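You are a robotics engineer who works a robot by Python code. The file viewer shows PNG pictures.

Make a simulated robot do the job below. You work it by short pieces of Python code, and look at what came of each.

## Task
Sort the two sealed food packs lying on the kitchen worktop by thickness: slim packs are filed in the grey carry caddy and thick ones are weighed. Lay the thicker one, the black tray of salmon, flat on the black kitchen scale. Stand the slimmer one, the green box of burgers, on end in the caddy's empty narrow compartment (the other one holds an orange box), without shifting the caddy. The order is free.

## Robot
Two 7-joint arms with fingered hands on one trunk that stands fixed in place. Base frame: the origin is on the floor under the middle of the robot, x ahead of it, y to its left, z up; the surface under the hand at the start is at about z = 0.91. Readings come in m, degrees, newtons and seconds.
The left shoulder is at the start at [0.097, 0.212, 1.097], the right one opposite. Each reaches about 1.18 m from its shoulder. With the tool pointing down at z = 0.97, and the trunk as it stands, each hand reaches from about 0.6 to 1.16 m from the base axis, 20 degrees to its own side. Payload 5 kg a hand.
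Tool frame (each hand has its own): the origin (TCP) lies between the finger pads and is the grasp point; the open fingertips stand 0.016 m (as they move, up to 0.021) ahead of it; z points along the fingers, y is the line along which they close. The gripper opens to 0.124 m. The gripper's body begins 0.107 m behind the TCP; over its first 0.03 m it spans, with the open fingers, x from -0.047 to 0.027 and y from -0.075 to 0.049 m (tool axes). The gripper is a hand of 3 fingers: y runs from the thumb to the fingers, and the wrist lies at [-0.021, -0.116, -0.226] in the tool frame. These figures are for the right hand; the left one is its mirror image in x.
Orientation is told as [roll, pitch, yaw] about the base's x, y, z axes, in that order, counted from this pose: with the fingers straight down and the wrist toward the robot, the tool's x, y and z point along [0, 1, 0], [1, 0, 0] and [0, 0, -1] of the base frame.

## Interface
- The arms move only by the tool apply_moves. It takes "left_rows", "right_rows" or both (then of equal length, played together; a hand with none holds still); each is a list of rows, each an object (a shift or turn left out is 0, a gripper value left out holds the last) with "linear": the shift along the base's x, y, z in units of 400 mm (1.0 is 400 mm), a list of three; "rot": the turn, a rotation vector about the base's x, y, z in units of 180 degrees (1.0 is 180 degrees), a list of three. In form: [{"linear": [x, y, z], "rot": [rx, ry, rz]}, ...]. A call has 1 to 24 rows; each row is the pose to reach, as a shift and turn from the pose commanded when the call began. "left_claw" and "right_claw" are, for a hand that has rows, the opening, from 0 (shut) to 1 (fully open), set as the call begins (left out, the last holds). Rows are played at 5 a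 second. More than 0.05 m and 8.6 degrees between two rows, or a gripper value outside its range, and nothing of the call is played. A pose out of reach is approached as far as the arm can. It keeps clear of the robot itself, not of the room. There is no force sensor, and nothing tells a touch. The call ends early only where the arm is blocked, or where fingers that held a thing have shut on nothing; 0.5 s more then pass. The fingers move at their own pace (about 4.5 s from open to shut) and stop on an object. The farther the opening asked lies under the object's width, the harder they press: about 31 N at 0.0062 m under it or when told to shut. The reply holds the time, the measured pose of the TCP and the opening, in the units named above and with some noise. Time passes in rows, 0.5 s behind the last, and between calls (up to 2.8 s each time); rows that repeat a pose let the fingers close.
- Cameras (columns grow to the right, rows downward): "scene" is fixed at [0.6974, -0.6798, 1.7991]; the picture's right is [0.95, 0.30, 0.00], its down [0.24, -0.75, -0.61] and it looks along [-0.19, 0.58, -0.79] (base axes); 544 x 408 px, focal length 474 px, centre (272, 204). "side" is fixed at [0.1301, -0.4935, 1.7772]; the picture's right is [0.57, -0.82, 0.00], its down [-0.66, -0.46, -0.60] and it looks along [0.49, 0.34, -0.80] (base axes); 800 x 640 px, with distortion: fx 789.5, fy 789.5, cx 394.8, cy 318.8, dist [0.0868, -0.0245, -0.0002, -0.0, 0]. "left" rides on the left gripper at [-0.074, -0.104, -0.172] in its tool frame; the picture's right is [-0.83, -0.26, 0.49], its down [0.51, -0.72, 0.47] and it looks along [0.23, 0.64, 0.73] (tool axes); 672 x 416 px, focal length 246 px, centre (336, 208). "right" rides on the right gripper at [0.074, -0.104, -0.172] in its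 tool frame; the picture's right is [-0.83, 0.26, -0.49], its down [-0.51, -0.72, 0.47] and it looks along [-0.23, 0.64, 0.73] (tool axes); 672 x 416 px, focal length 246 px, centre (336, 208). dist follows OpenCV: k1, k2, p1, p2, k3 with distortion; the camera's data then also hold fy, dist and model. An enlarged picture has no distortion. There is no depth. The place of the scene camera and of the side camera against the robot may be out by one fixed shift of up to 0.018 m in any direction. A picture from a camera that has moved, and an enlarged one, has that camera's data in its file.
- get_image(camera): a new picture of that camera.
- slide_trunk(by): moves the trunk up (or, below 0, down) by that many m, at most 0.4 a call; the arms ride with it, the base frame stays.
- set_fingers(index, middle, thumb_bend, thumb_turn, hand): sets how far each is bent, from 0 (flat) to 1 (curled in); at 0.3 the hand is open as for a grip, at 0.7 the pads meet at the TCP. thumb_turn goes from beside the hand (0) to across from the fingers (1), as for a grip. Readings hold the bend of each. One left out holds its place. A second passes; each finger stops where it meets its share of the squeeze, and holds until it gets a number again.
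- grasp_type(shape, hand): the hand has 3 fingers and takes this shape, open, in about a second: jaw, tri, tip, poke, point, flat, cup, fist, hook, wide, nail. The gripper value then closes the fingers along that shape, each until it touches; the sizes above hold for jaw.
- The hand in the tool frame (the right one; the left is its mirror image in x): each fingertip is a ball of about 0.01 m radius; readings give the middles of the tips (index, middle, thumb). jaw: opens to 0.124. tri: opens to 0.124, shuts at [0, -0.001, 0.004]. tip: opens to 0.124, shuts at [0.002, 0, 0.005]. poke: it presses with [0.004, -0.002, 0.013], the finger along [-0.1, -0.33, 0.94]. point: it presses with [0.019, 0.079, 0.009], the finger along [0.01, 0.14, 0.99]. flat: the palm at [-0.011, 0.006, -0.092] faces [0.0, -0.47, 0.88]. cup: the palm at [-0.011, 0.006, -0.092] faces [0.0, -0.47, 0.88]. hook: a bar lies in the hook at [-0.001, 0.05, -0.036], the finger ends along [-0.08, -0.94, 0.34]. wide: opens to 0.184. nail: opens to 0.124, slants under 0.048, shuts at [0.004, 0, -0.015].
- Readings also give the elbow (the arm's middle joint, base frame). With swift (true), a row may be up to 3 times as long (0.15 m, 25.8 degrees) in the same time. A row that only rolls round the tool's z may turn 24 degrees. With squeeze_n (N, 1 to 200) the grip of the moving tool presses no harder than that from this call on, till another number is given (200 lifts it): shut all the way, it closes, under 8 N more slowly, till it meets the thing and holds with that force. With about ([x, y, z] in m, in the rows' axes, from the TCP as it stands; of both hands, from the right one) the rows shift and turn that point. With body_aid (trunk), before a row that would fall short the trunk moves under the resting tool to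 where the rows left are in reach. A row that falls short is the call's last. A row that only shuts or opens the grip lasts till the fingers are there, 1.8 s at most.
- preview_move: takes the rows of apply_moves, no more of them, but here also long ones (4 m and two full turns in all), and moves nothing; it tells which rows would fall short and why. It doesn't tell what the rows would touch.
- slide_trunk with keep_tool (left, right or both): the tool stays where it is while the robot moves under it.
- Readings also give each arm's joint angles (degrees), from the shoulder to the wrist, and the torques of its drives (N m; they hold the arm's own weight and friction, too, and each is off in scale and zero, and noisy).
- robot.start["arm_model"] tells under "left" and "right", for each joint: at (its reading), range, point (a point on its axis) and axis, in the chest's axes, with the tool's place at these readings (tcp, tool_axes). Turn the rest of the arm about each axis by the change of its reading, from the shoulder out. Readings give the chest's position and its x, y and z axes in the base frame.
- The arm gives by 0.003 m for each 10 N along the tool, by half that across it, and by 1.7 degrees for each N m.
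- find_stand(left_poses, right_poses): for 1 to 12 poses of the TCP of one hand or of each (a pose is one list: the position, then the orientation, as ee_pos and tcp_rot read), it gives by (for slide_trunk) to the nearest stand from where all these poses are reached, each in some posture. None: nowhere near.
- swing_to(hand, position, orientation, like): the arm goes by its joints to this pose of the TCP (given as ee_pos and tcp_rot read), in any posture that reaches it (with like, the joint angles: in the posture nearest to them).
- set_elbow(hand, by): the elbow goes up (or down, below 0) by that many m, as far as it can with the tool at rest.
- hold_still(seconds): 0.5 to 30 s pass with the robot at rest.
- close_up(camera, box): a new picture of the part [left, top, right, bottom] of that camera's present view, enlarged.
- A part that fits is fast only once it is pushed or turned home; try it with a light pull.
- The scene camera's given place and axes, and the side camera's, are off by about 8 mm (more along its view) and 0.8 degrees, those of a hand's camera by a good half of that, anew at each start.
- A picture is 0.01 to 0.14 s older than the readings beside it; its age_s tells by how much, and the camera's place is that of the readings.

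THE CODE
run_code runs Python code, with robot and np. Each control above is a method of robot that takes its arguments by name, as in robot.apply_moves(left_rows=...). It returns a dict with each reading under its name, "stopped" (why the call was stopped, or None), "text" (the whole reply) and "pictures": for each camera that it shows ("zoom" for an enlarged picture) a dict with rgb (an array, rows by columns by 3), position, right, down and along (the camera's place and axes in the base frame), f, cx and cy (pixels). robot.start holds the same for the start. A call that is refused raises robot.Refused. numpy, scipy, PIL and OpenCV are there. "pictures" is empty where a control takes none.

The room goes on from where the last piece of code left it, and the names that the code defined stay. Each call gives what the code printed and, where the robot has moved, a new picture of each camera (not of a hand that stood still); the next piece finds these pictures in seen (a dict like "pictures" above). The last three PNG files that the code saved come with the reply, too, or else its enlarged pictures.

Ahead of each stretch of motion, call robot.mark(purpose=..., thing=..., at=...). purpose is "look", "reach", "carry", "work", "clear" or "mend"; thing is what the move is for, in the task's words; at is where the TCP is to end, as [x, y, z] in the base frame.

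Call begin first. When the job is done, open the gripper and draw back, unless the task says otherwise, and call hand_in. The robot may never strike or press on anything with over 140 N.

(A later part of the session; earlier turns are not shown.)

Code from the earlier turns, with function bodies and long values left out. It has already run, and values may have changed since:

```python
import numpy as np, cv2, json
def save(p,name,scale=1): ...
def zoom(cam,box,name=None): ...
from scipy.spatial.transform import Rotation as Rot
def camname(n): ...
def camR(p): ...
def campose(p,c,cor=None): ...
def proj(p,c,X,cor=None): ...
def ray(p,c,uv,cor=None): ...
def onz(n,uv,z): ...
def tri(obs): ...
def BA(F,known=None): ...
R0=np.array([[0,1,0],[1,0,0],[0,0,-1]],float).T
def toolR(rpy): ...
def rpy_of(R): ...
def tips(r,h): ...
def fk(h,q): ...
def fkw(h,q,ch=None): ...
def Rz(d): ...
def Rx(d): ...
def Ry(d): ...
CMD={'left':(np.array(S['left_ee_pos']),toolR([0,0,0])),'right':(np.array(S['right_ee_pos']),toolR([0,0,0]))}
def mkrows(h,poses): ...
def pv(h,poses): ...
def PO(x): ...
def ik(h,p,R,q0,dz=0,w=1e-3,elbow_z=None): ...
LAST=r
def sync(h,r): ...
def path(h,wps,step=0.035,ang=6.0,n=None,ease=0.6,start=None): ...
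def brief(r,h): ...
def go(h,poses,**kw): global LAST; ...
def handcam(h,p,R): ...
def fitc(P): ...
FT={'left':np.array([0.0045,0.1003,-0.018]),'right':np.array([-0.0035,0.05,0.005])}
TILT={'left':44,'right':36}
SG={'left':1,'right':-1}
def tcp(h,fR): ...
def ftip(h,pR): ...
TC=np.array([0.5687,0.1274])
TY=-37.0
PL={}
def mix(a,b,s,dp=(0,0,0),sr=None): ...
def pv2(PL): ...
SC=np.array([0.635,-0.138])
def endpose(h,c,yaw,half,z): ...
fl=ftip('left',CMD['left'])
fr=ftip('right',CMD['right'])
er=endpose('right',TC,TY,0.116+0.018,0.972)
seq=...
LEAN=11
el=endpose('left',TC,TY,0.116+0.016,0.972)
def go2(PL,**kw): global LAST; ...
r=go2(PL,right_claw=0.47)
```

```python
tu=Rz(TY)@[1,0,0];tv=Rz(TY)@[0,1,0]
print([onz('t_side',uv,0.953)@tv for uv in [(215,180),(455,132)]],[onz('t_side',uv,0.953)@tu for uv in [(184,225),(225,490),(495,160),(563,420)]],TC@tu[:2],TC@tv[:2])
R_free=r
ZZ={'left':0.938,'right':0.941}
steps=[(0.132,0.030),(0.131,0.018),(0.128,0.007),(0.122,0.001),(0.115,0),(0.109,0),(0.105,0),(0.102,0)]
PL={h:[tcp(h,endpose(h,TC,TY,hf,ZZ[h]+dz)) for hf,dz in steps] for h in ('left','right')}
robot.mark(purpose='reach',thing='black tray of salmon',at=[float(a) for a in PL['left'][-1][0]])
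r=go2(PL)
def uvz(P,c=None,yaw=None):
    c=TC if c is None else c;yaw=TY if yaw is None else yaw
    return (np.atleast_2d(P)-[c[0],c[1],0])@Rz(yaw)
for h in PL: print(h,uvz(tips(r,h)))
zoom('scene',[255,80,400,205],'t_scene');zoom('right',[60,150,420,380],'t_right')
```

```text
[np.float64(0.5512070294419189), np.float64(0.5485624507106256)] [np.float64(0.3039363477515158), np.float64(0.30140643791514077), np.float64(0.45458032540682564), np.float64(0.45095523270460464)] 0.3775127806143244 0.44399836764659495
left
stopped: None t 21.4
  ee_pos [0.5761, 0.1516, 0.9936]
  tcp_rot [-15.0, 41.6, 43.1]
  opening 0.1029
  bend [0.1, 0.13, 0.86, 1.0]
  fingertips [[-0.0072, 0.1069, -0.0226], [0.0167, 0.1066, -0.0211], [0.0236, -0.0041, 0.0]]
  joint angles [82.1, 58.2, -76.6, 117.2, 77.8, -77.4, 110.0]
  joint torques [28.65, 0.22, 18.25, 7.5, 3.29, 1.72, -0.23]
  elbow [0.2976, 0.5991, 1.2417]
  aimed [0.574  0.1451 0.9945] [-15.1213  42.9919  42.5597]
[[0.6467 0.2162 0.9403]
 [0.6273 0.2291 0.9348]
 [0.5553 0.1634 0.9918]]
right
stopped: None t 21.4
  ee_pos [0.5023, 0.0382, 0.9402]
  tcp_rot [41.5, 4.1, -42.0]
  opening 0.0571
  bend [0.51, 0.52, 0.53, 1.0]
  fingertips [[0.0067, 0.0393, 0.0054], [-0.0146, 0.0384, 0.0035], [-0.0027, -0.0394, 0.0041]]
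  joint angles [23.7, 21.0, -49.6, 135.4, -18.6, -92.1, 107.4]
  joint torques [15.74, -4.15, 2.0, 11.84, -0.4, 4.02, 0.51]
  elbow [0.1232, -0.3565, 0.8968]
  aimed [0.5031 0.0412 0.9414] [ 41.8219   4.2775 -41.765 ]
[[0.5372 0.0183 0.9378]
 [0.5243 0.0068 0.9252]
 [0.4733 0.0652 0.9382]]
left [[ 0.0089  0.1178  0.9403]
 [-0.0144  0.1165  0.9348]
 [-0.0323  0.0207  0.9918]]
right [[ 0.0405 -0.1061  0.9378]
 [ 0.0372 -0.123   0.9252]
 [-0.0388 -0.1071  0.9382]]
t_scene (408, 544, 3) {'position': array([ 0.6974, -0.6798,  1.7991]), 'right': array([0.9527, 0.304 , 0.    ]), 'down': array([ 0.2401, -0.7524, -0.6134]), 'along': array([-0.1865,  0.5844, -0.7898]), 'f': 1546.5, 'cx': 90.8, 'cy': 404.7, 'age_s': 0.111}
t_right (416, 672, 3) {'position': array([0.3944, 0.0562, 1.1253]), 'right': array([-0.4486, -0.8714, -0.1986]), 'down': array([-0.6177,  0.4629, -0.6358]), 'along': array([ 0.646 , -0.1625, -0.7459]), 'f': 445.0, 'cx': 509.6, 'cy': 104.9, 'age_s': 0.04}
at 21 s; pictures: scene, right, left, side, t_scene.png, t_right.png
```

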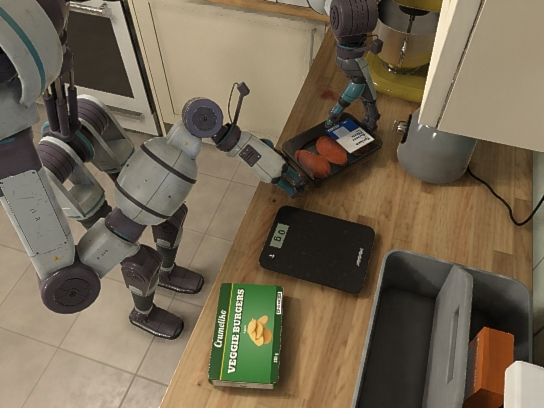

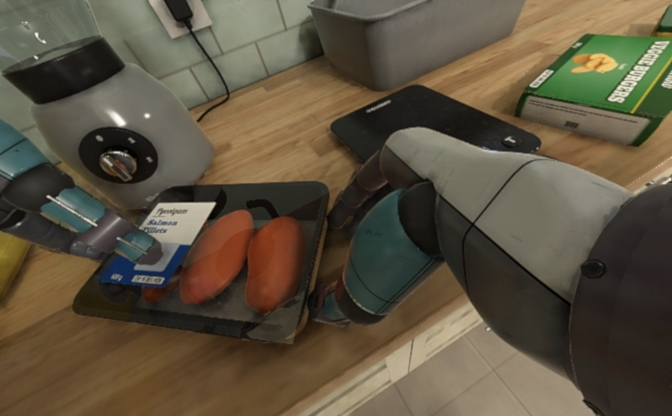

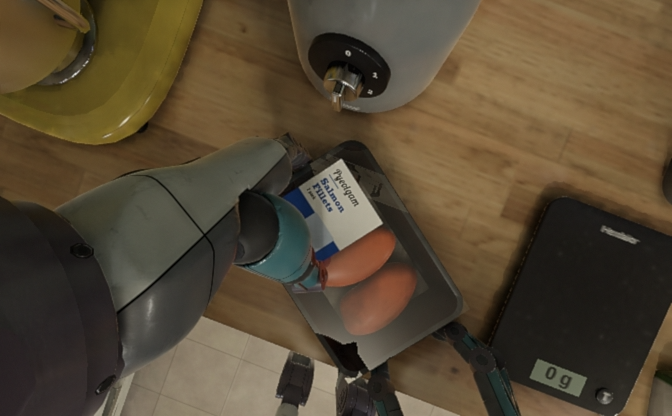

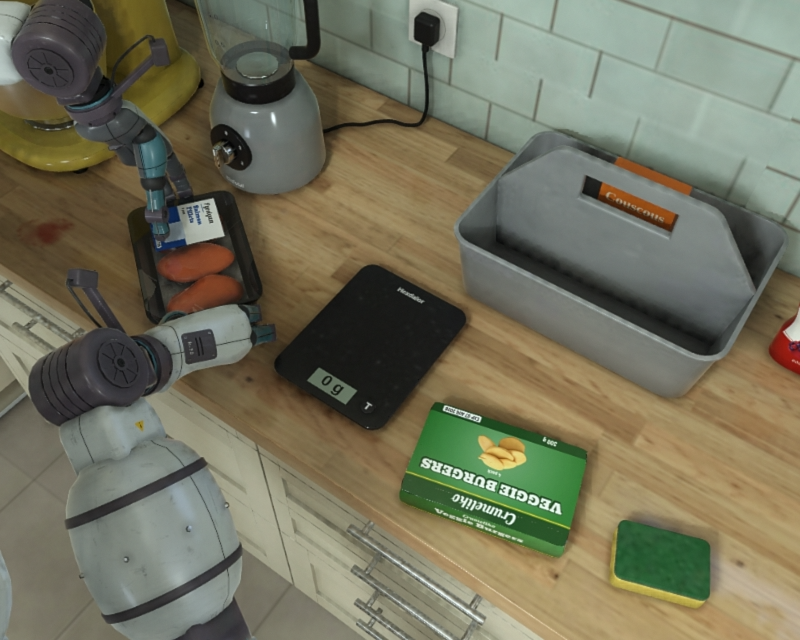

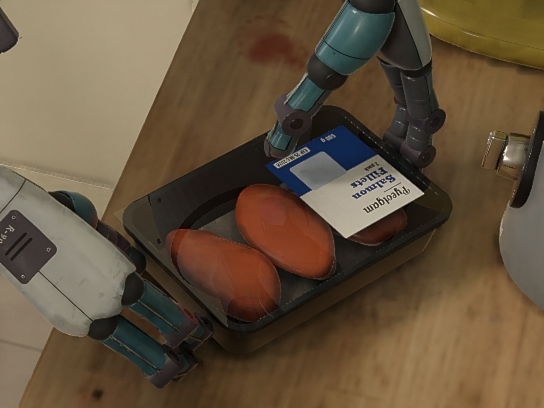

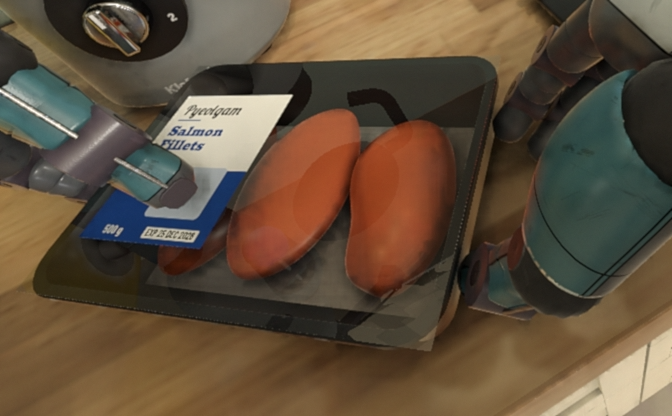

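```python
SC=np.array([0.634,-0.1435]);HF=0.1015
robot.mark(purpose='carry',thing='black tray of salmon',at=[float(a) for a in tcp('left',endpose('left',SC,-3,HF,0.954))[0]])
PL={h:[tcp(h,endpose(h,TC,TY,HF,ZZ[h]+dz)) for dz in (0.004,0.012,0.023,0.034,0.041)] for h in ('left','right')}
r=go2(PL)
for h in PL: print(h,uvz(tips(r,h)))
zoom('scene',[255,70,400,195],'t_scene');zoom('right',[60,150,420,380],'t_right');zoom('side',[90,150,320,370],'t_side')
```

```text
left
stopped: None t 23.0
  ee_pos [0.5765, 0.1513, 1.0345]
  tcp_rot [-15.0, 41.6, 43.1]
  opening 0.104
  bend [0.09, 0.12, 0.87, 1.0]
  fingertips [[-0.007, 0.1073, -0.0239], [0.0164, 0.1085, -0.0216], [0.0236, -0.0041, 0.0]]
  joint angles [84.8, 58.5, -74.9, 118.2, 80.9, -80.4, 110.5]
  joint torques [28.88, -1.25, 18.91, 7.77, 4.22, 2.03, -0.4]
  elbow [0.2986, 0.6022, 1.2569]
  aimed [0.5737 0.1447 1.0355] [-15.1213  42.9919  42.5597]
[[0.6476 0.217  0.9819]
 [0.6292 0.2299 0.9749]
 [0.5557 0.1631 1.0327]]
right
stopped: None t 23.0
  ee_pos [0.5015, 0.0394, 0.9807]
  tcp_rot [41.4, 4.1, -41.8]
  opening 0.0596
  bend [0.52, 0.52, 0.5, 1.0]
  fingertips [[0.0091, 0.0372, 0.0041], [-0.0146, 0.0384, 0.0035], [-0.0001, -0.0409, 0.003]]
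  joint angles [26.7, 19.3, -49.1, 138.3, -16.8, -97.8, 105.0]
  joint torques [19.22, -5.31, 3.84, 12.15, -0.6, 4.89, 0.73]
  elbow [0.1514, -0.3431, 0.8984]
  aimed [0.5034 0.0416 0.9824] [ 41.8219   4.2775 -41.765 ]
[[0.5357 0.0216 0.981 ]
 [0.5236 0.008  0.9657]
 [0.4722 0.0681 0.9813]]
left [[ 0.0091  0.119   0.9819]
 [-0.0134  0.1183  0.9749]
 [-0.0318  0.0207  1.0327]]
right [[ 0.0373 -0.1043  0.981 ]
 [ 0.0359 -0.1225  0.9657]
 [-0.0414 -0.1054  0.9813]]
t_scene (408, 544, 3) {'position': array([ 0.6974, -0.6798,  1.7991]), 'right': array([0.9527, 0.304 , 0.    ]), 'down': array([ 0.2401, -0.7524, -0.6134]), 'along': array([-0.1865,  0.5844, -0.7898]), 'f': 1546.5, 'cx': 90.8, 'cy': 437.4, 'age_s': 0.059}
t_right (416, 672, 3) {'position': array([0.3961, 0.0566, 1.1652]), 'right': array([-0.4465, -0.873 , -0.1962]), 'down': array([-0.6207,  0.4601, -0.6348]), 'along': array([ 0.6445, -0.1616, -0.7473]), 'f': 445.0, 'cx': 509.6, 'cy': 104.9, 'age_s': 0.021}
t_side (640, 800, 3) {'position': array([ 0.1301, -0.4935,  1.7772]), 'right': array([ 0.5718, -0.8204,  0.    ]), 'down': array([-0.6585, -0.459 , -0.5965]), 'along': array([ 0.4893,  0.3411, -0.8026]), 'f': 2305.8, 'cx': 948.3, 'cy': 490.6, 'age_s': 0.045}
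at 23 s; pictures: scene, right, left, side, t_scene.png, t_right.png, t_side.png
```

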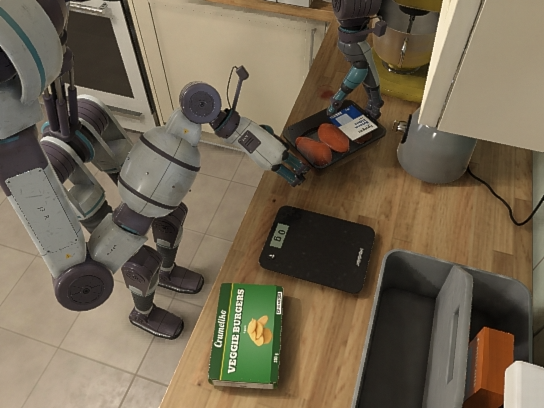

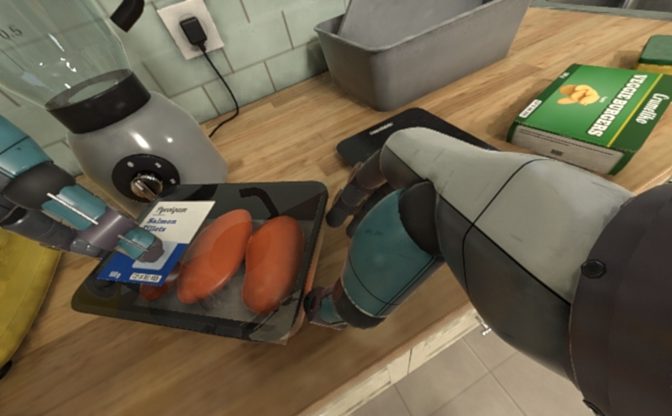

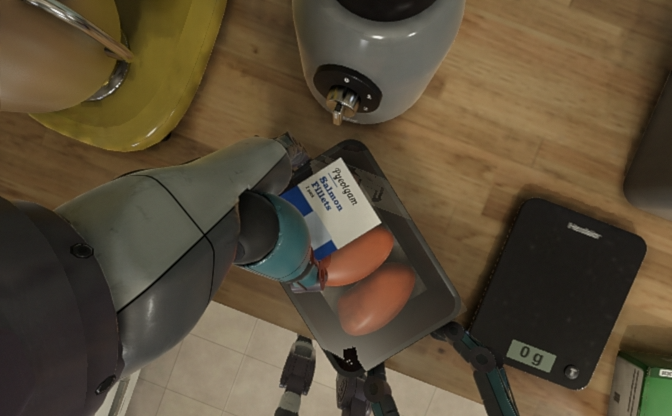

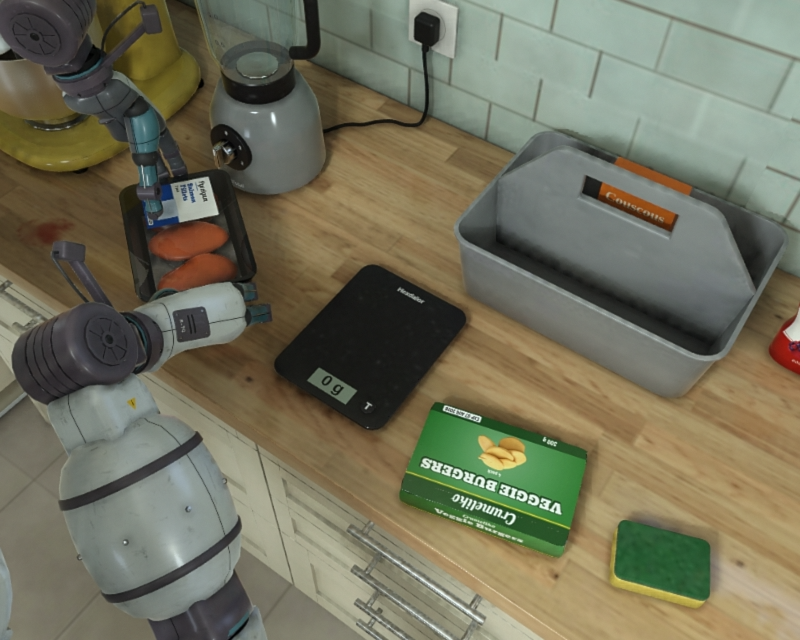

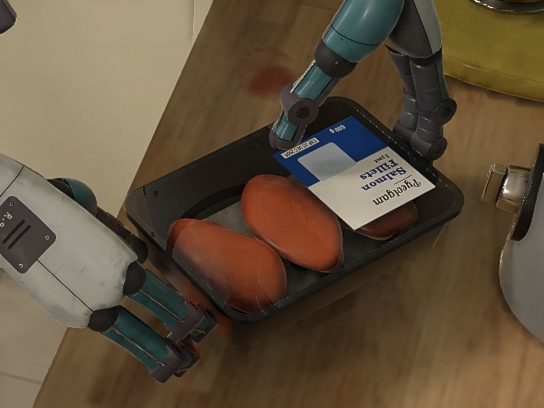

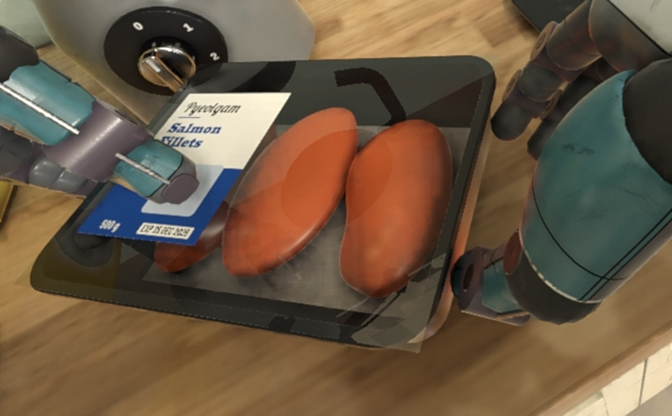

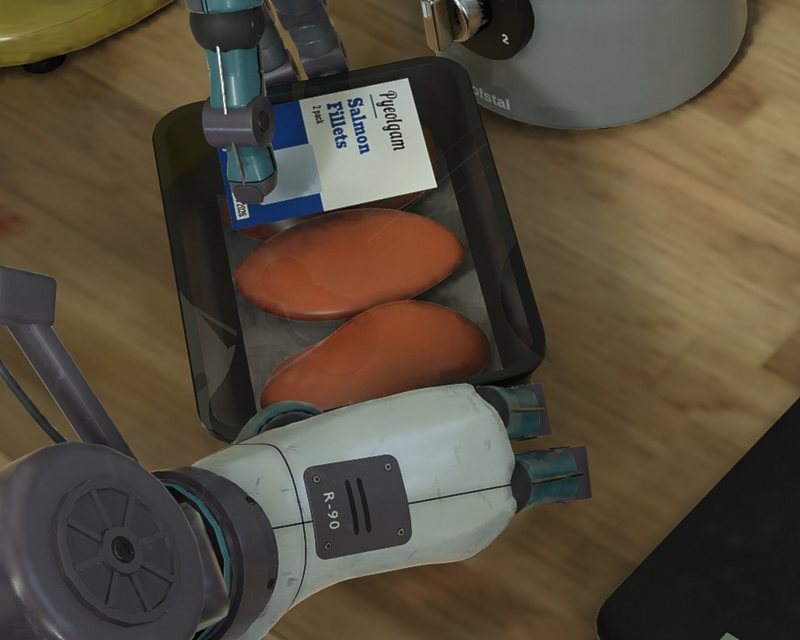

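```python
print('label',tri({'t_side':(409,79),'t_scene':(435,186)}),tri({'t_side':(436,188),'t_scene':(355,230)}),tri({'t_side':(234,231),'t_scene':(272,154)}))
SC=np.array([0.633,-0.1455]);SY=-3.0
n=20;t=np.arange(1,n+1)/n;s=0.1*t+0.9*(3*t*t-2*t**3)
dzs=np.interp(t,[0,0.7,1],[0.041,0.041,0.028])
PL={h:[tcp(h,endpose(h,TC+(SC-TC)*si,TY+(SY-TY)*si,HF,ZZ[h]+dz)) for si,dz in zip(s,dzs)] for h in ('left','right')}
x=pv2(PL)
if 'every row' in x['text']:
    r=go2(PL)
    for h in PL: print(h,uvz(tips(r,h),SC,SY))
    zoom('scene',[245,170,400,310],'t_scene');zoom('right',[40,130,440,416],'t_right');zoom('side',[255,220,500,440],'t_side')
```

```text
label [0.6682 0.1829 0.994 ] [0.6225 0.1238 0.9921] [0.5476 0.1779 0.9956]
every row is in reach
left fingertips at the last pose, as now bent (base frame): [[0.651, -0.034, 0.967], [0.627, -0.034, 0.961], [0.603, -0.129, 1.02]]
right fingertips at the last pose, as now bent (base frame): [[0.666, -0.249, 0.969], [0.663, -0.266, 0.953], [0.587, -0.245, 0.969]]
left
stopped: None t 27.5
  ee_pos [0.6296, -0.1216, 1.0209]
  tcp_rot [-14.8, 41.6, 76.8]
  opening 0.104
  bend [0.09, 0.12, 0.87, 1.0]
  fingertips [[-0.007, 0.1073, -0.0239], [0.017, 0.1085, -0.0209], [0.0236, -0.0041, 0.0]]
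  joint angles [86.7, 24.4, -79.2, 108.3, 65.3, -90.0, 166.8]
  joint torques [40.6, -10.46, 22.12, 5.81, 0.66, 3.73, -0.25]
  elbow [0.4617, 0.3797, 1.2045]
  aimed [ 0.6275 -0.1283  1.0225] [-15.1213  42.9919  76.5597]
[[ 0.6523 -0.0275  0.9683]
 [ 0.6293 -0.0274  0.9607]
 [ 0.6058 -0.1233  1.0191]]
right
stopped: None t 27.5
  ee_pos [0.6282, -0.2585, 0.9652]
  tcp_rot [41.6, 4.2, -7.7]
  opening 0.0582
  bend [0.51, 0.52, 0.53, 1.0]
  fingertips [[0.0082, 0.0386, 0.005], [-0.0146, 0.0384, 0.0035], [0.0002, -0.0403, 0.004]]
  joint angles [30.5, 64.8, -28.5, 115.9, 63.9, -40.6, 58.7]
  joint torques [20.35, 18.2, 13.8, 12.69, 1.97, 3.68, 0.93]
  elbow [0.1222, -0.6365, 1.1408]
  aimed [ 0.6269 -0.2532  0.9694] [41.8219  4.2775 -7.765 ]
[[ 0.6677 -0.2543  0.9641]
 [ 0.6641 -0.272   0.9501]
 [ 0.5885 -0.2503  0.9653]]
left [[ 0.0131  0.1188  0.9683]
 [-0.0098  0.1178  0.9607]
 [-0.0284  0.0208  1.0191]]
right [[ 0.0404 -0.1068  0.9641]
 [ 0.0377 -0.1247  0.9501]
 [-0.0389 -0.107   0.9653]]
t_scene (408, 544, 3) {'position': array([ 0.6974, -0.6798,  1.7991]), 'right': array([0.9527, 0.304 , 0.    ]), 'down': array([ 0.2401, -0.7524, -0.6134]), 'along': array([-0.1865,  0.5844, -0.7898]), 'f': 1380.8, 'cx': 124.8, 'cy': 99.1, 'age_s': 0.103}
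t_right (416, 672, 3) {'position': array([ 0.5304, -0.3032,  1.1517]), 'right': array([ 0.1185, -0.9725, -0.2005]), 'down': array([-0.7718,  0.0368, -0.6347]), 'along': array([ 0.6247,  0.23  , -0.7462]), 'f': 357.9, 'cx': 475.6, 'cy': 113.5, 'age_s': 0.032}
t_side (640, 800, 3) {'position': array([ 0.1301, -0.4935,  1.7772]), 'right': array([ 0.5718, -0.8204,  0.    ]), 'down': array([-0.6585, -0.459 , -0.5965]), 'along': array([ 0.4893,  0.3411, -0.8026]), 'f': 2300.7, 'cx': 450.0, 'cy': 287.3, 'age_s': 0.089}
at 28 s; pictures: scene, right, left, side, t_scene.png, t_right.png, t_side.png
```

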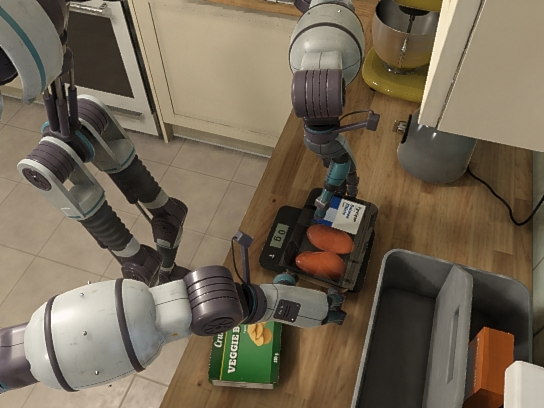

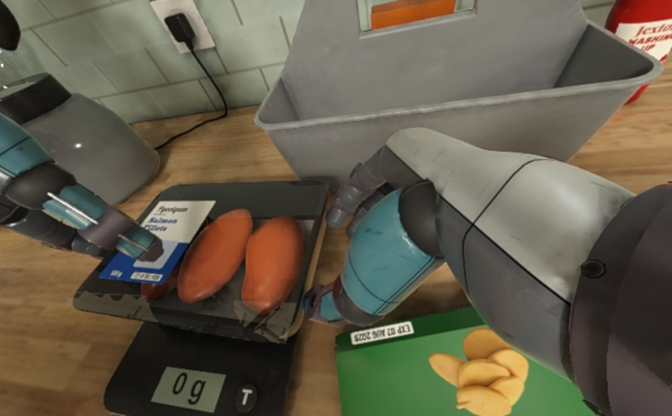

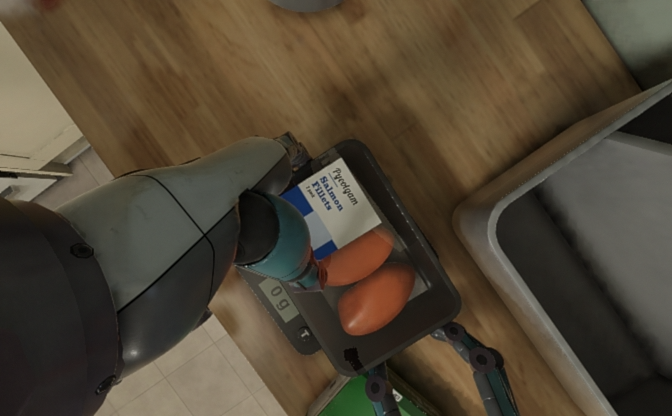

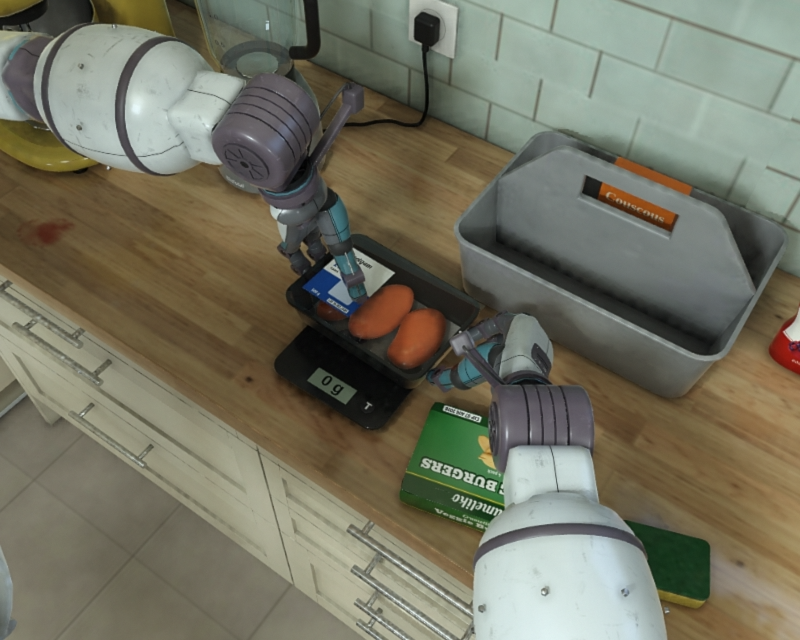

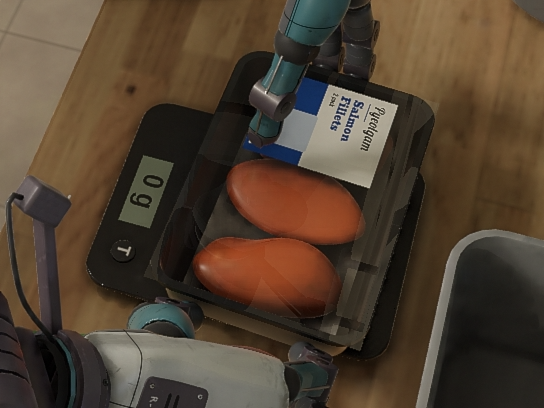

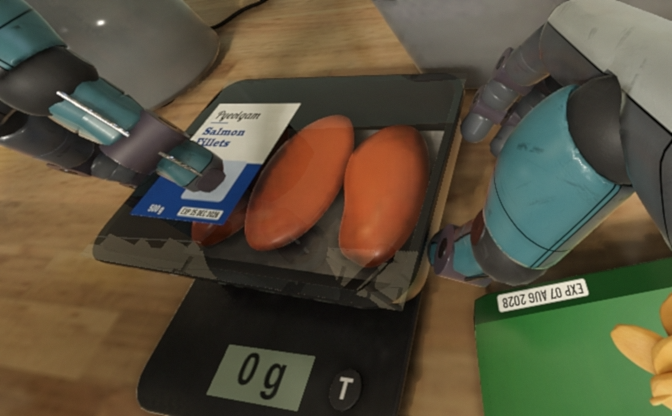

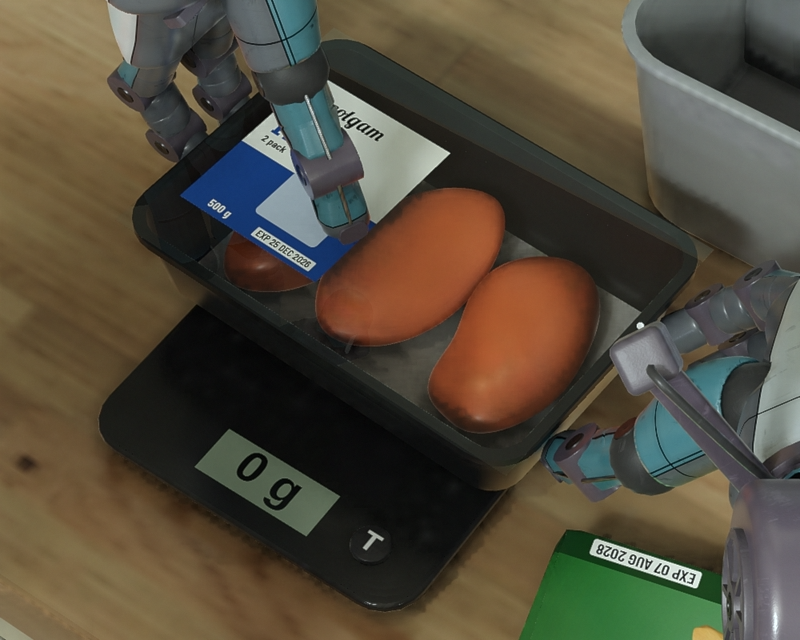

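```python
L=[tri({'t_side':(451,153),'t_scene':(369,188),'t_right':(263,165)}),tri({'t_side':(181,196),'t_right':(130,215)}),tri({'t_side':(315,281),'t_scene':(244,148),'t_right':(224,224)}),tri({'t_scene':(398,106),'t_right':(301,103)})]
print(np.array(L))
PL={h:[tcp(h,endpose(h,SC+[0,0.001],SY,HF,ZZ[h]+dz+(0.001 if h=='right' else 0))) for dz in (0.023,0.019,0.0165,0.0155)] for h in ('left','right')}
r=go2(PL)
zoom('side',[255,220,500,440],'t_side')
```

```text
[[ 0.6706 -0.113   0.9719]
 [ 0.5948 -0.042   0.9838]
 [ 0.5923 -0.1171  0.9826]
 [ 0.6959 -0.0799  0.9805]]
left
stopped: None t 28.9
  ee_pos [0.6276, -0.1206, 1.0105]
  tcp_rot [-14.6, 41.0, 77.0]
  opening 0.1031
  bend [0.1, 0.13, 0.87, 1.0]
  fingertips [[-0.0077, 0.1068, -0.0228], [0.0174, 0.1078, -0.0209], [0.0236, -0.0041, 0.0]]
  joint angles [86.7, 24.3, -80.5, 107.9, 64.8, -89.4, 167.0]
  joint torques [37.26, -9.25, 19.11, 3.92, 0.84, 3.33, -0.15]
  elbow [0.4629, 0.3784, 1.2062]
  aimed [ 0.6275 -0.1273  1.01  ] [-15.1213  42.9919  76.5597]
[[ 0.6509 -0.0271  0.9585]
 [ 0.6267 -0.0262  0.9517]
 [ 0.6038 -0.1223  1.0087]]
right
stopped: None t 28.9
  ee_pos [0.6273, -0.2584, 0.9558]
  tcp_rot [41.6, 4.1, -7.7]
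  opening 0.0575
  bend [0.51, 0.52, 0.51, 1.0]
  fingertips [[0.0094, 0.038, 0.005], [-0.0146, 0.0384, 0.0035], [0.0002, -0.0403, 0.004]]
  joint angles [29.9, 64.3, -28.8, 115.3, 63.3, -39.8, 58.3]
  joint torques [19.2, 18.36, 13.54, 12.51, 2.04, 3.26, 0.63]
  elbow [0.1206, -0.6364, 1.1339]
  aimed [ 0.6269 -0.2522  0.9579] [41.8219  4.2775 -7.765 ]
[[ 0.6664 -0.2532  0.9556]
 [ 0.6632 -0.2719  0.9408]
 [ 0.5876 -0.2502  0.9558]]
t_side (640, 800, 3) {'position': array([ 0.1301, -0.4935,  1.7772]), 'right': array([ 0.5718, -0.8204,  0.    ]), 'down': array([-0.6585, -0.459 , -0.5965]), 'along': array([ 0.4893,  0.3411, -0.8026]), 'f': 2300.7, 'cx': 450.0, 'cy': 287.3, 'age_s': 0.054}
at 29 s; pictures: scene, right, left, side, t_side.png
```

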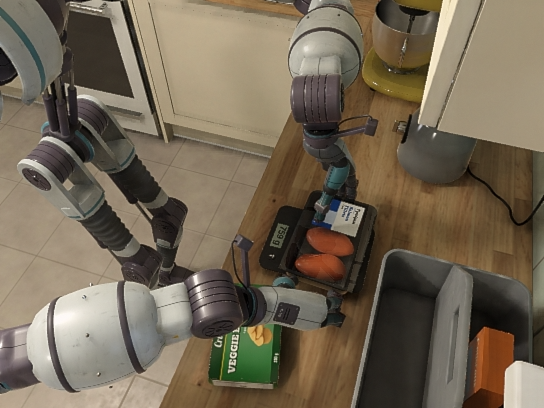

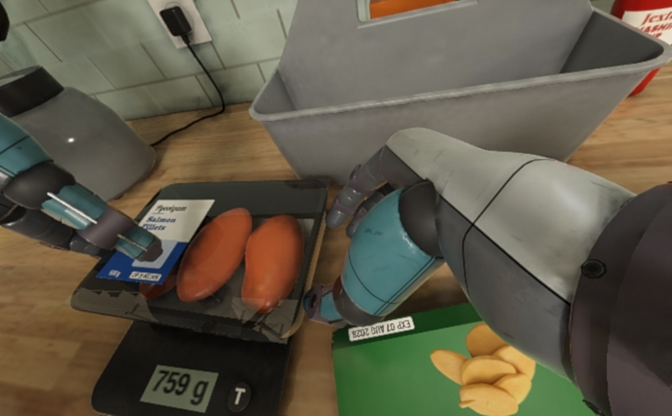

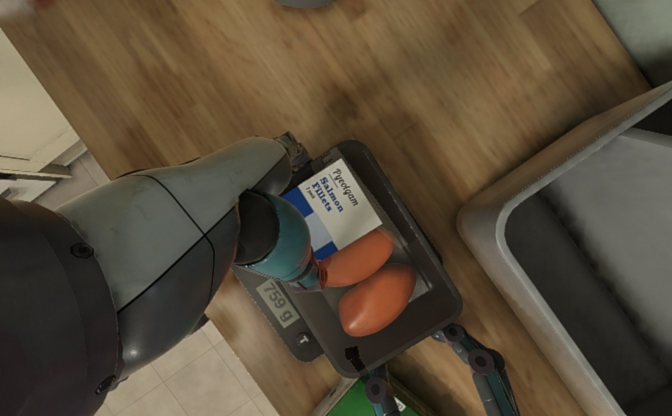

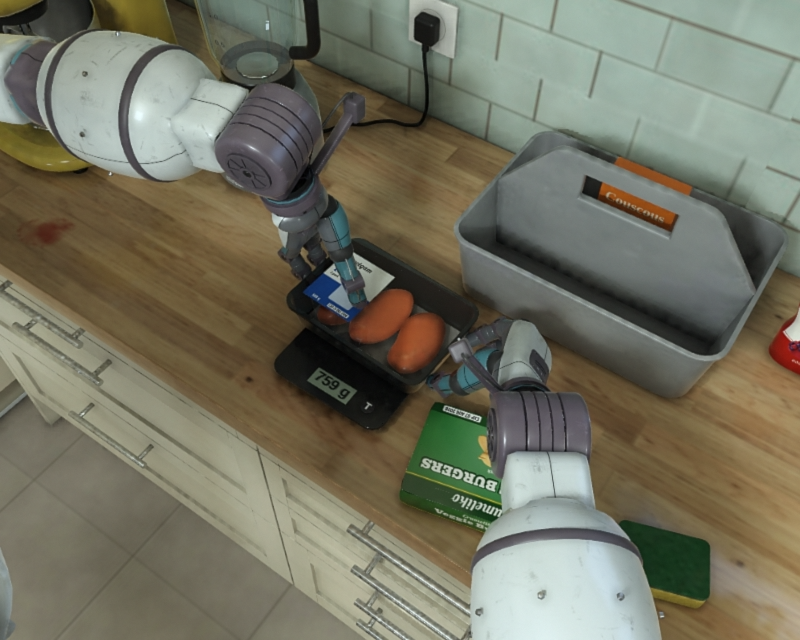

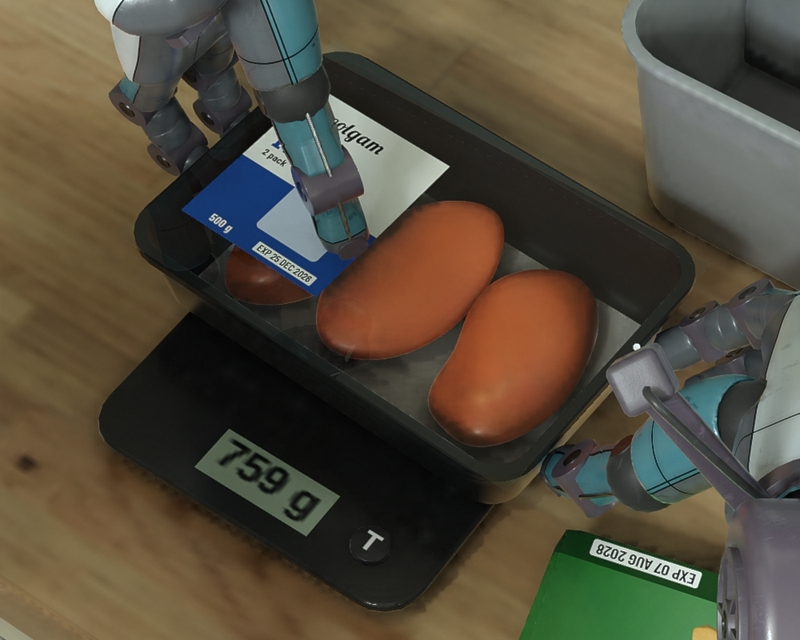

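```python
c=SC+[0,0.001]
rel=[(0.106,0.016),(0.113,0.0175),(0.122,0.020),(0.131,0.028)]
PL={h:[tcp(h,endpose(h,c,SY,hf if h=='left' else HF+(hf-HF)*(0.5 if hf<0.115 else 0.85),ZZ[h]+dz+(0.001 if h=='right' else 0))) for hf,dz in rel] for h in ('left','right')}
Rl=PL['left'][-1][1];pl=PL['left'][-1][0]
PL['left']+=path('left',[(pl+[-0.005,0.035,0.045],Rz(-4)@Rl),(np.array([0.56,0.07,1.12]),toolR([-8,30,45]))],n=10,start=PL['left'][-1],ease=0.5)
Rpick=Rz(14.6)@Rx(30)@Ry(7)@R0
pr,Rr=PL['right'][-1]
PL['right']+=path('right',[mix((pr,Rr),(pr+[-0.012,-0.025,0.03],Rpick),1,sr=0.25),mix((pr,Rr),(np.array([0.565,-0.35,1.01]),Rpick),1,sr=0.8)],n=10,start=PL['right'][-1],ease=0.5)
x=pv2(PL)
if 'every row' in x['text']:
    robot.mark(purpose='clear',thing='black tray of salmon',at=[0.56,0.07,1.12])
    r=go2(PL)
    zoom('side',[255,220,500,440],'t_side');zoom('right',[260,150,440,350],'t_right')
```

```text
every row is in reach
left fingertips at the last pose, as now bent (base frame): [[0.637, 0.141, 1.087], [0.618, 0.157, 1.082], [0.539, 0.084, 1.118]]
right fingertips at the last pose, as now bent (base frame): [[0.6, -0.331, 1.006], [0.603, -0.352, 0.994], [0.526, -0.357, 1.009]]
left
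stopped: None t 32.2
  ee_pos [0.5608, 0.0701, 1.1186]
  tcp_rot [-8.4, 29.8, 44.6]
  opening 0.0966
  bend [0.14, 0.17, 0.82, 1.0]
  fingertips [[-0.0085, 0.1004, -0.0196], [0.0171, 0.1009, -0.0176], [0.0236, -0.0041, 0.0]]
  joint angles [95.9, 45.6, -75.7, 122.9, 78.7, -97.8, 124.1]
  joint torques [34.43, 2.97, 18.54, -1.48, -0.33, -0.18, 0.04]
  elbow [0.3898, 0.5282, 1.2935]
  aimed [0.56 0.07 1.12] [-8. 30. 45.]
[[0.634  0.1345 1.0866]
 [0.6147 0.1507 1.0814]
 [0.5407 0.083  1.1176]]
right
stopped: None t 32.2
  ee_pos [0.5657, -0.3519, 1.0079]
  tcp_rot [32.3, 5.1, 12.9]
  opening 0.0575
  bend [0.51, 0.52, 0.52, 1.0]
  fingertips [[0.0084, 0.0381, 0.005], [-0.0146, 0.0384, 0.0035], [0.0002, -0.0403, 0.004]]
  joint angles [29.1, 78.5, -24.4, 112.8, 98.4, -46.7, 16.7]
  joint torques [16.91, 30.73, 16.36, 2.74, 0.95, 1.11, 0.03]
  elbow [0.0912, -0.6773, 1.244]
  aimed [ 0.565 -0.35   1.01 ] [32.4327  5.2853 12.9674]
[[ 0.6005 -0.3339  1.0048]
 [ 0.6044 -0.3538  0.9938]
 [ 0.5258 -0.3587  1.0082]]
t_side (640, 800, 3) {'position': array([ 0.1301, -0.4935,  1.7772]), 'right': array([ 0.5718, -0.8204,  0.    ]), 'down': array([-0.6585, -0.459 , -0.5965]), 'along': array([ 0.4893,  0.3411, -0.8026]), 'f': 2300.7, 'cx': 450.0, 'cy': 287.3, 'age_s': 0.083}
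t_right (416, 672, 3) {'position': array([ 0.488 , -0.3979,  1.2013]), 'right': array([ 0.4672, -0.8826, -0.0512]), 'down': array([-0.7191, -0.3455, -0.603 ]), 'along': array([ 0.5145,  0.3185, -0.7961]), 'f': 511.8, 'cx': 306.9, 'cy': 120.6, 'age_s': 0.026}
at 32 s; pictures: scene, right, left, side, t_side.png, t_right.png
```

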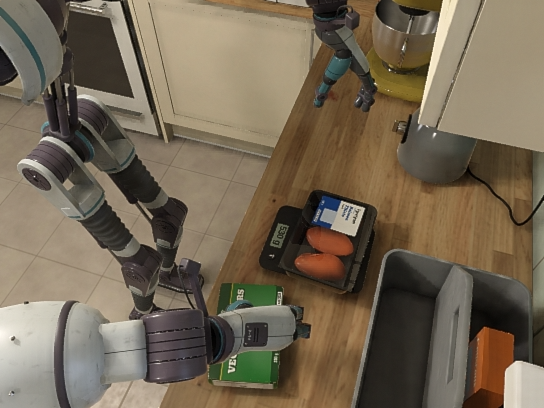

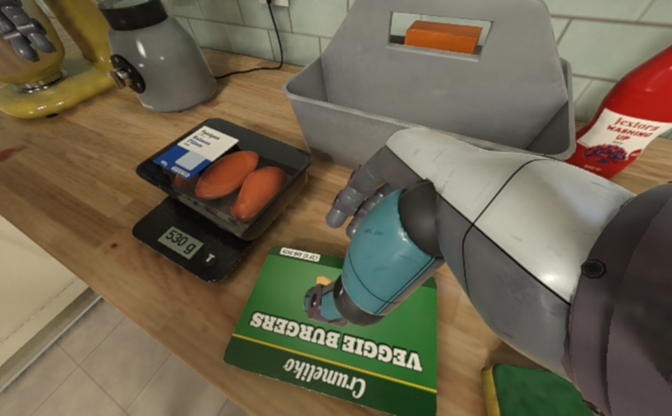

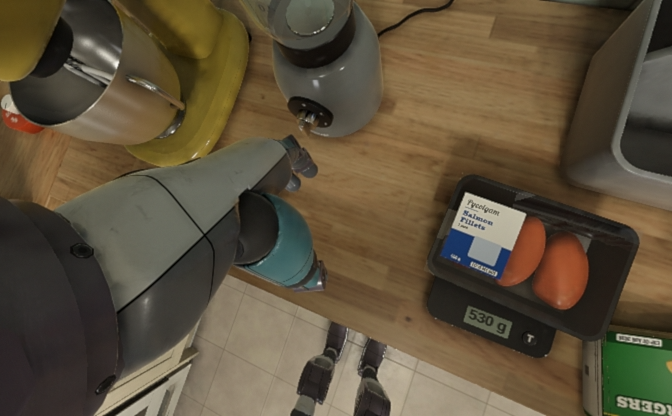

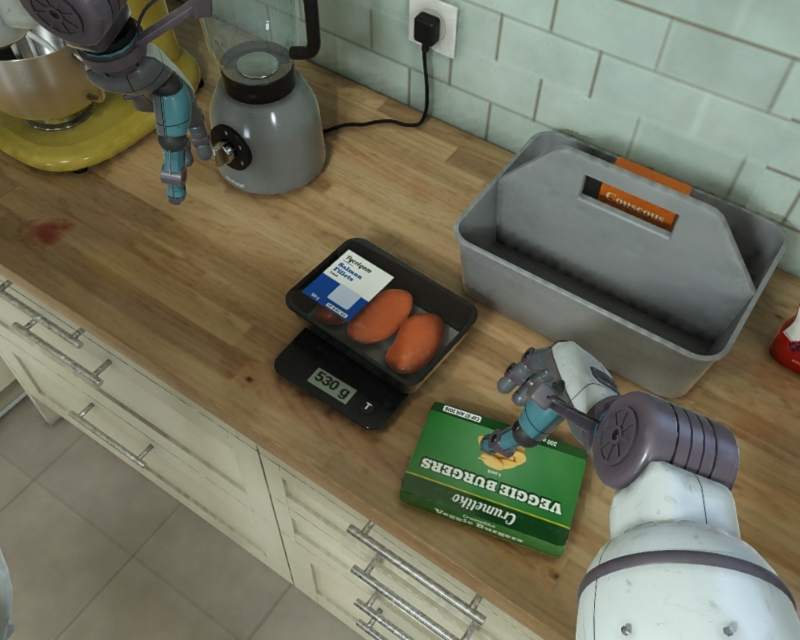

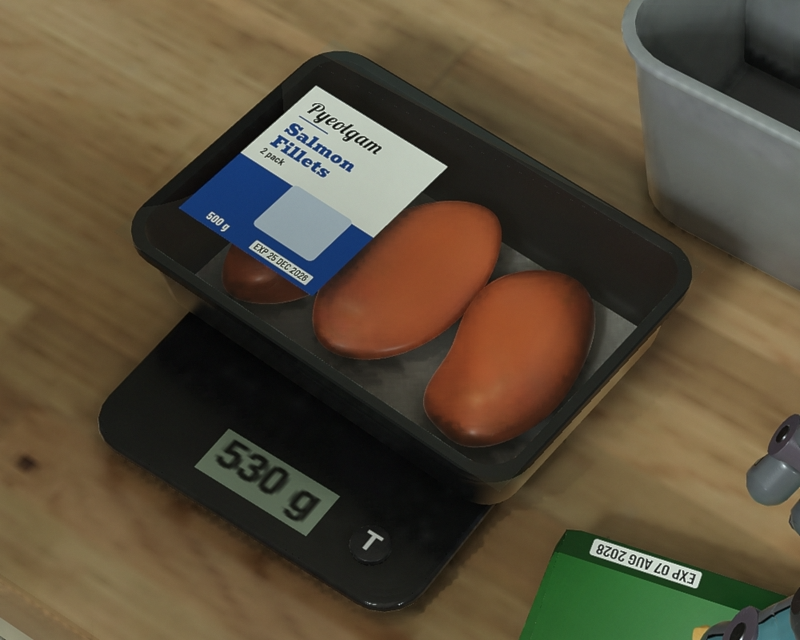

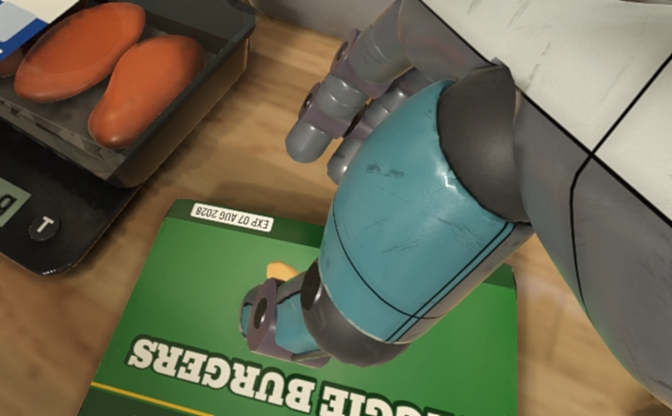

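```python
zoom('side',[460,335,620,470],'h_side');zoom('right',[285,240,385,340],'h_right');zoom('side',[120,60,250,215],'hl_side')
```

```text
h_side (640, 800, 3) {'position': array([ 0.1301, -0.4935,  1.7772]), 'right': array([ 0.5718, -0.8204,  0.    ]), 'down': array([-0.6585, -0.459 , -0.5965]), 'along': array([ 0.4893,  0.3411, -0.8026]), 'f': 3756.0, 'cx': -286.8, 'cy': -76.7, 'age_s': 0.083}
h_right (416, 672, 3) {'position': array([ 0.488 , -0.3979,  1.2013]), 'right': array([ 0.4672, -0.8826, -0.0512]), 'down': array([-0.7191, -0.3455, -0.603 ]), 'along': array([ 0.5145,  0.3185, -0.7961]), 'f': 1023.5, 'cx': 340.2, 'cy': -133.1, 'age_s': 0.026}
hl_side (640, 800, 3) {'position': array([ 0.1301, -0.4935,  1.7772]), 'right': array([ 0.5718, -0.8204,  0.    ]), 'down': array([-0.6585, -0.459 , -0.5965]), 'along': array([ 0.4893,  0.3411, -0.8026]), 'f': 3298.2, 'cx': 1266.5, 'cy': 1068.7, 'age_s': 0.083}
at 32 s; pictures: h_side.png, h_right.png, hl_side.png
```

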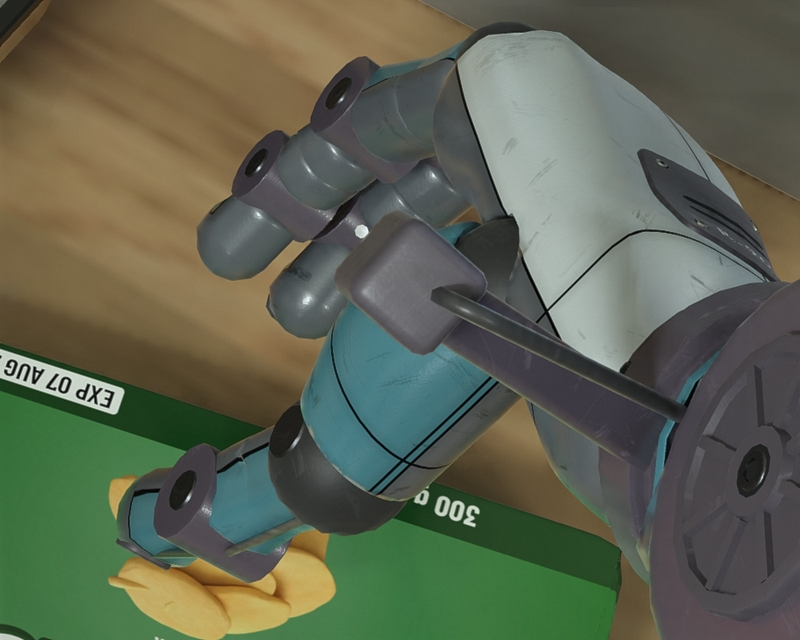

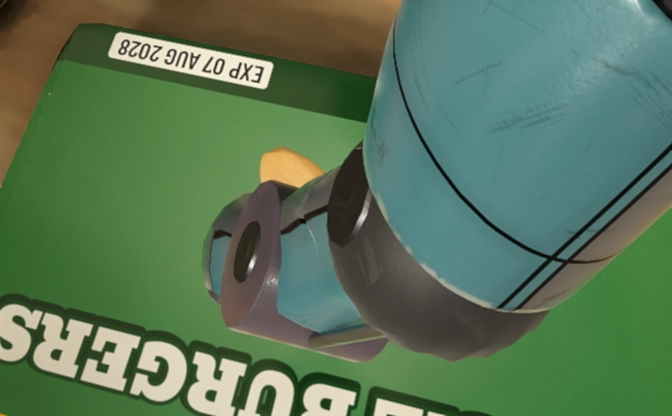

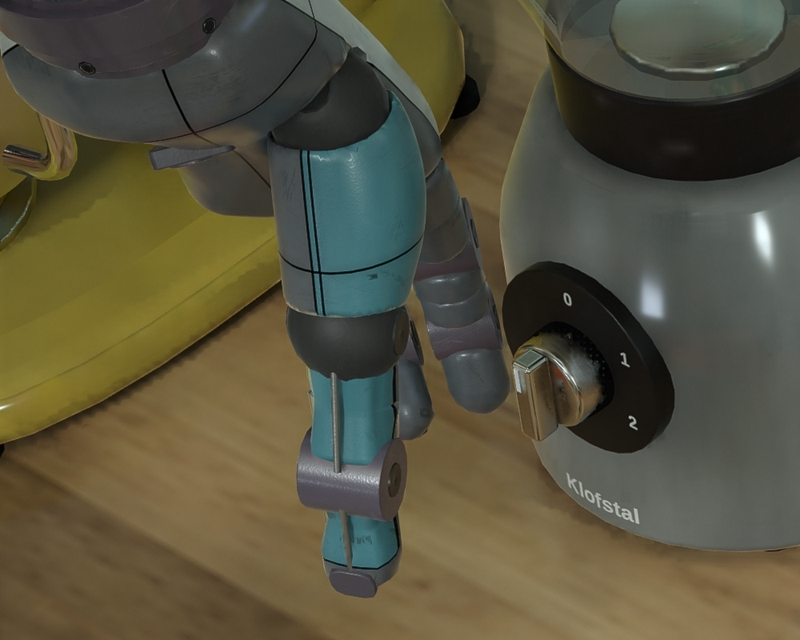

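```python
zoom('scene',[295,35,390,120],'hl_scene');zoom('side',[385,385,605,565],'box_side');zoom('right',[205,230,465,416],'box_right')
```

```text
hl_scene (408, 544, 3) {'position': array([ 0.6974, -0.6798,  1.7991]), 'right': array([0.9527, 0.304 , 0.    ]), 'down': array([ 0.2401, -0.7524, -0.6134]), 'along': array([-0.1865,  0.5844, -0.7898]), 'f': 2274.3, 'cx': -66.4, 'cy': 811.2, 'age_s': 0.097}
box_side (640, 800, 3) {'position': array([ 0.1301, -0.4935,  1.7772]), 'right': array([ 0.5718, -0.8204,  0.    ]), 'down': array([-0.6585, -0.459 , -0.5965]), 'along': array([ 0.4893,  0.3411, -0.8026]), 'f': 2830.5, 'cx': 43.0, 'cy': -235.9, 'age_s': 0.083}
box_right (416, 672, 3) {'position': array([ 0.488 , -0.3979,  1.2013]), 'right': array([ 0.4672, -0.8826, -0.0512]), 'down': array([-0.7191, -0.3455, -0.603 ]), 'along': array([ 0.5145,  0.3185, -0.7961]), 'f': 550.3, 'cx': 338.2, 'cy': -49.2, 'age_s': 0.026}
at 32 s; pictures: hl_scene.png, box_side.png, box_right.png
```

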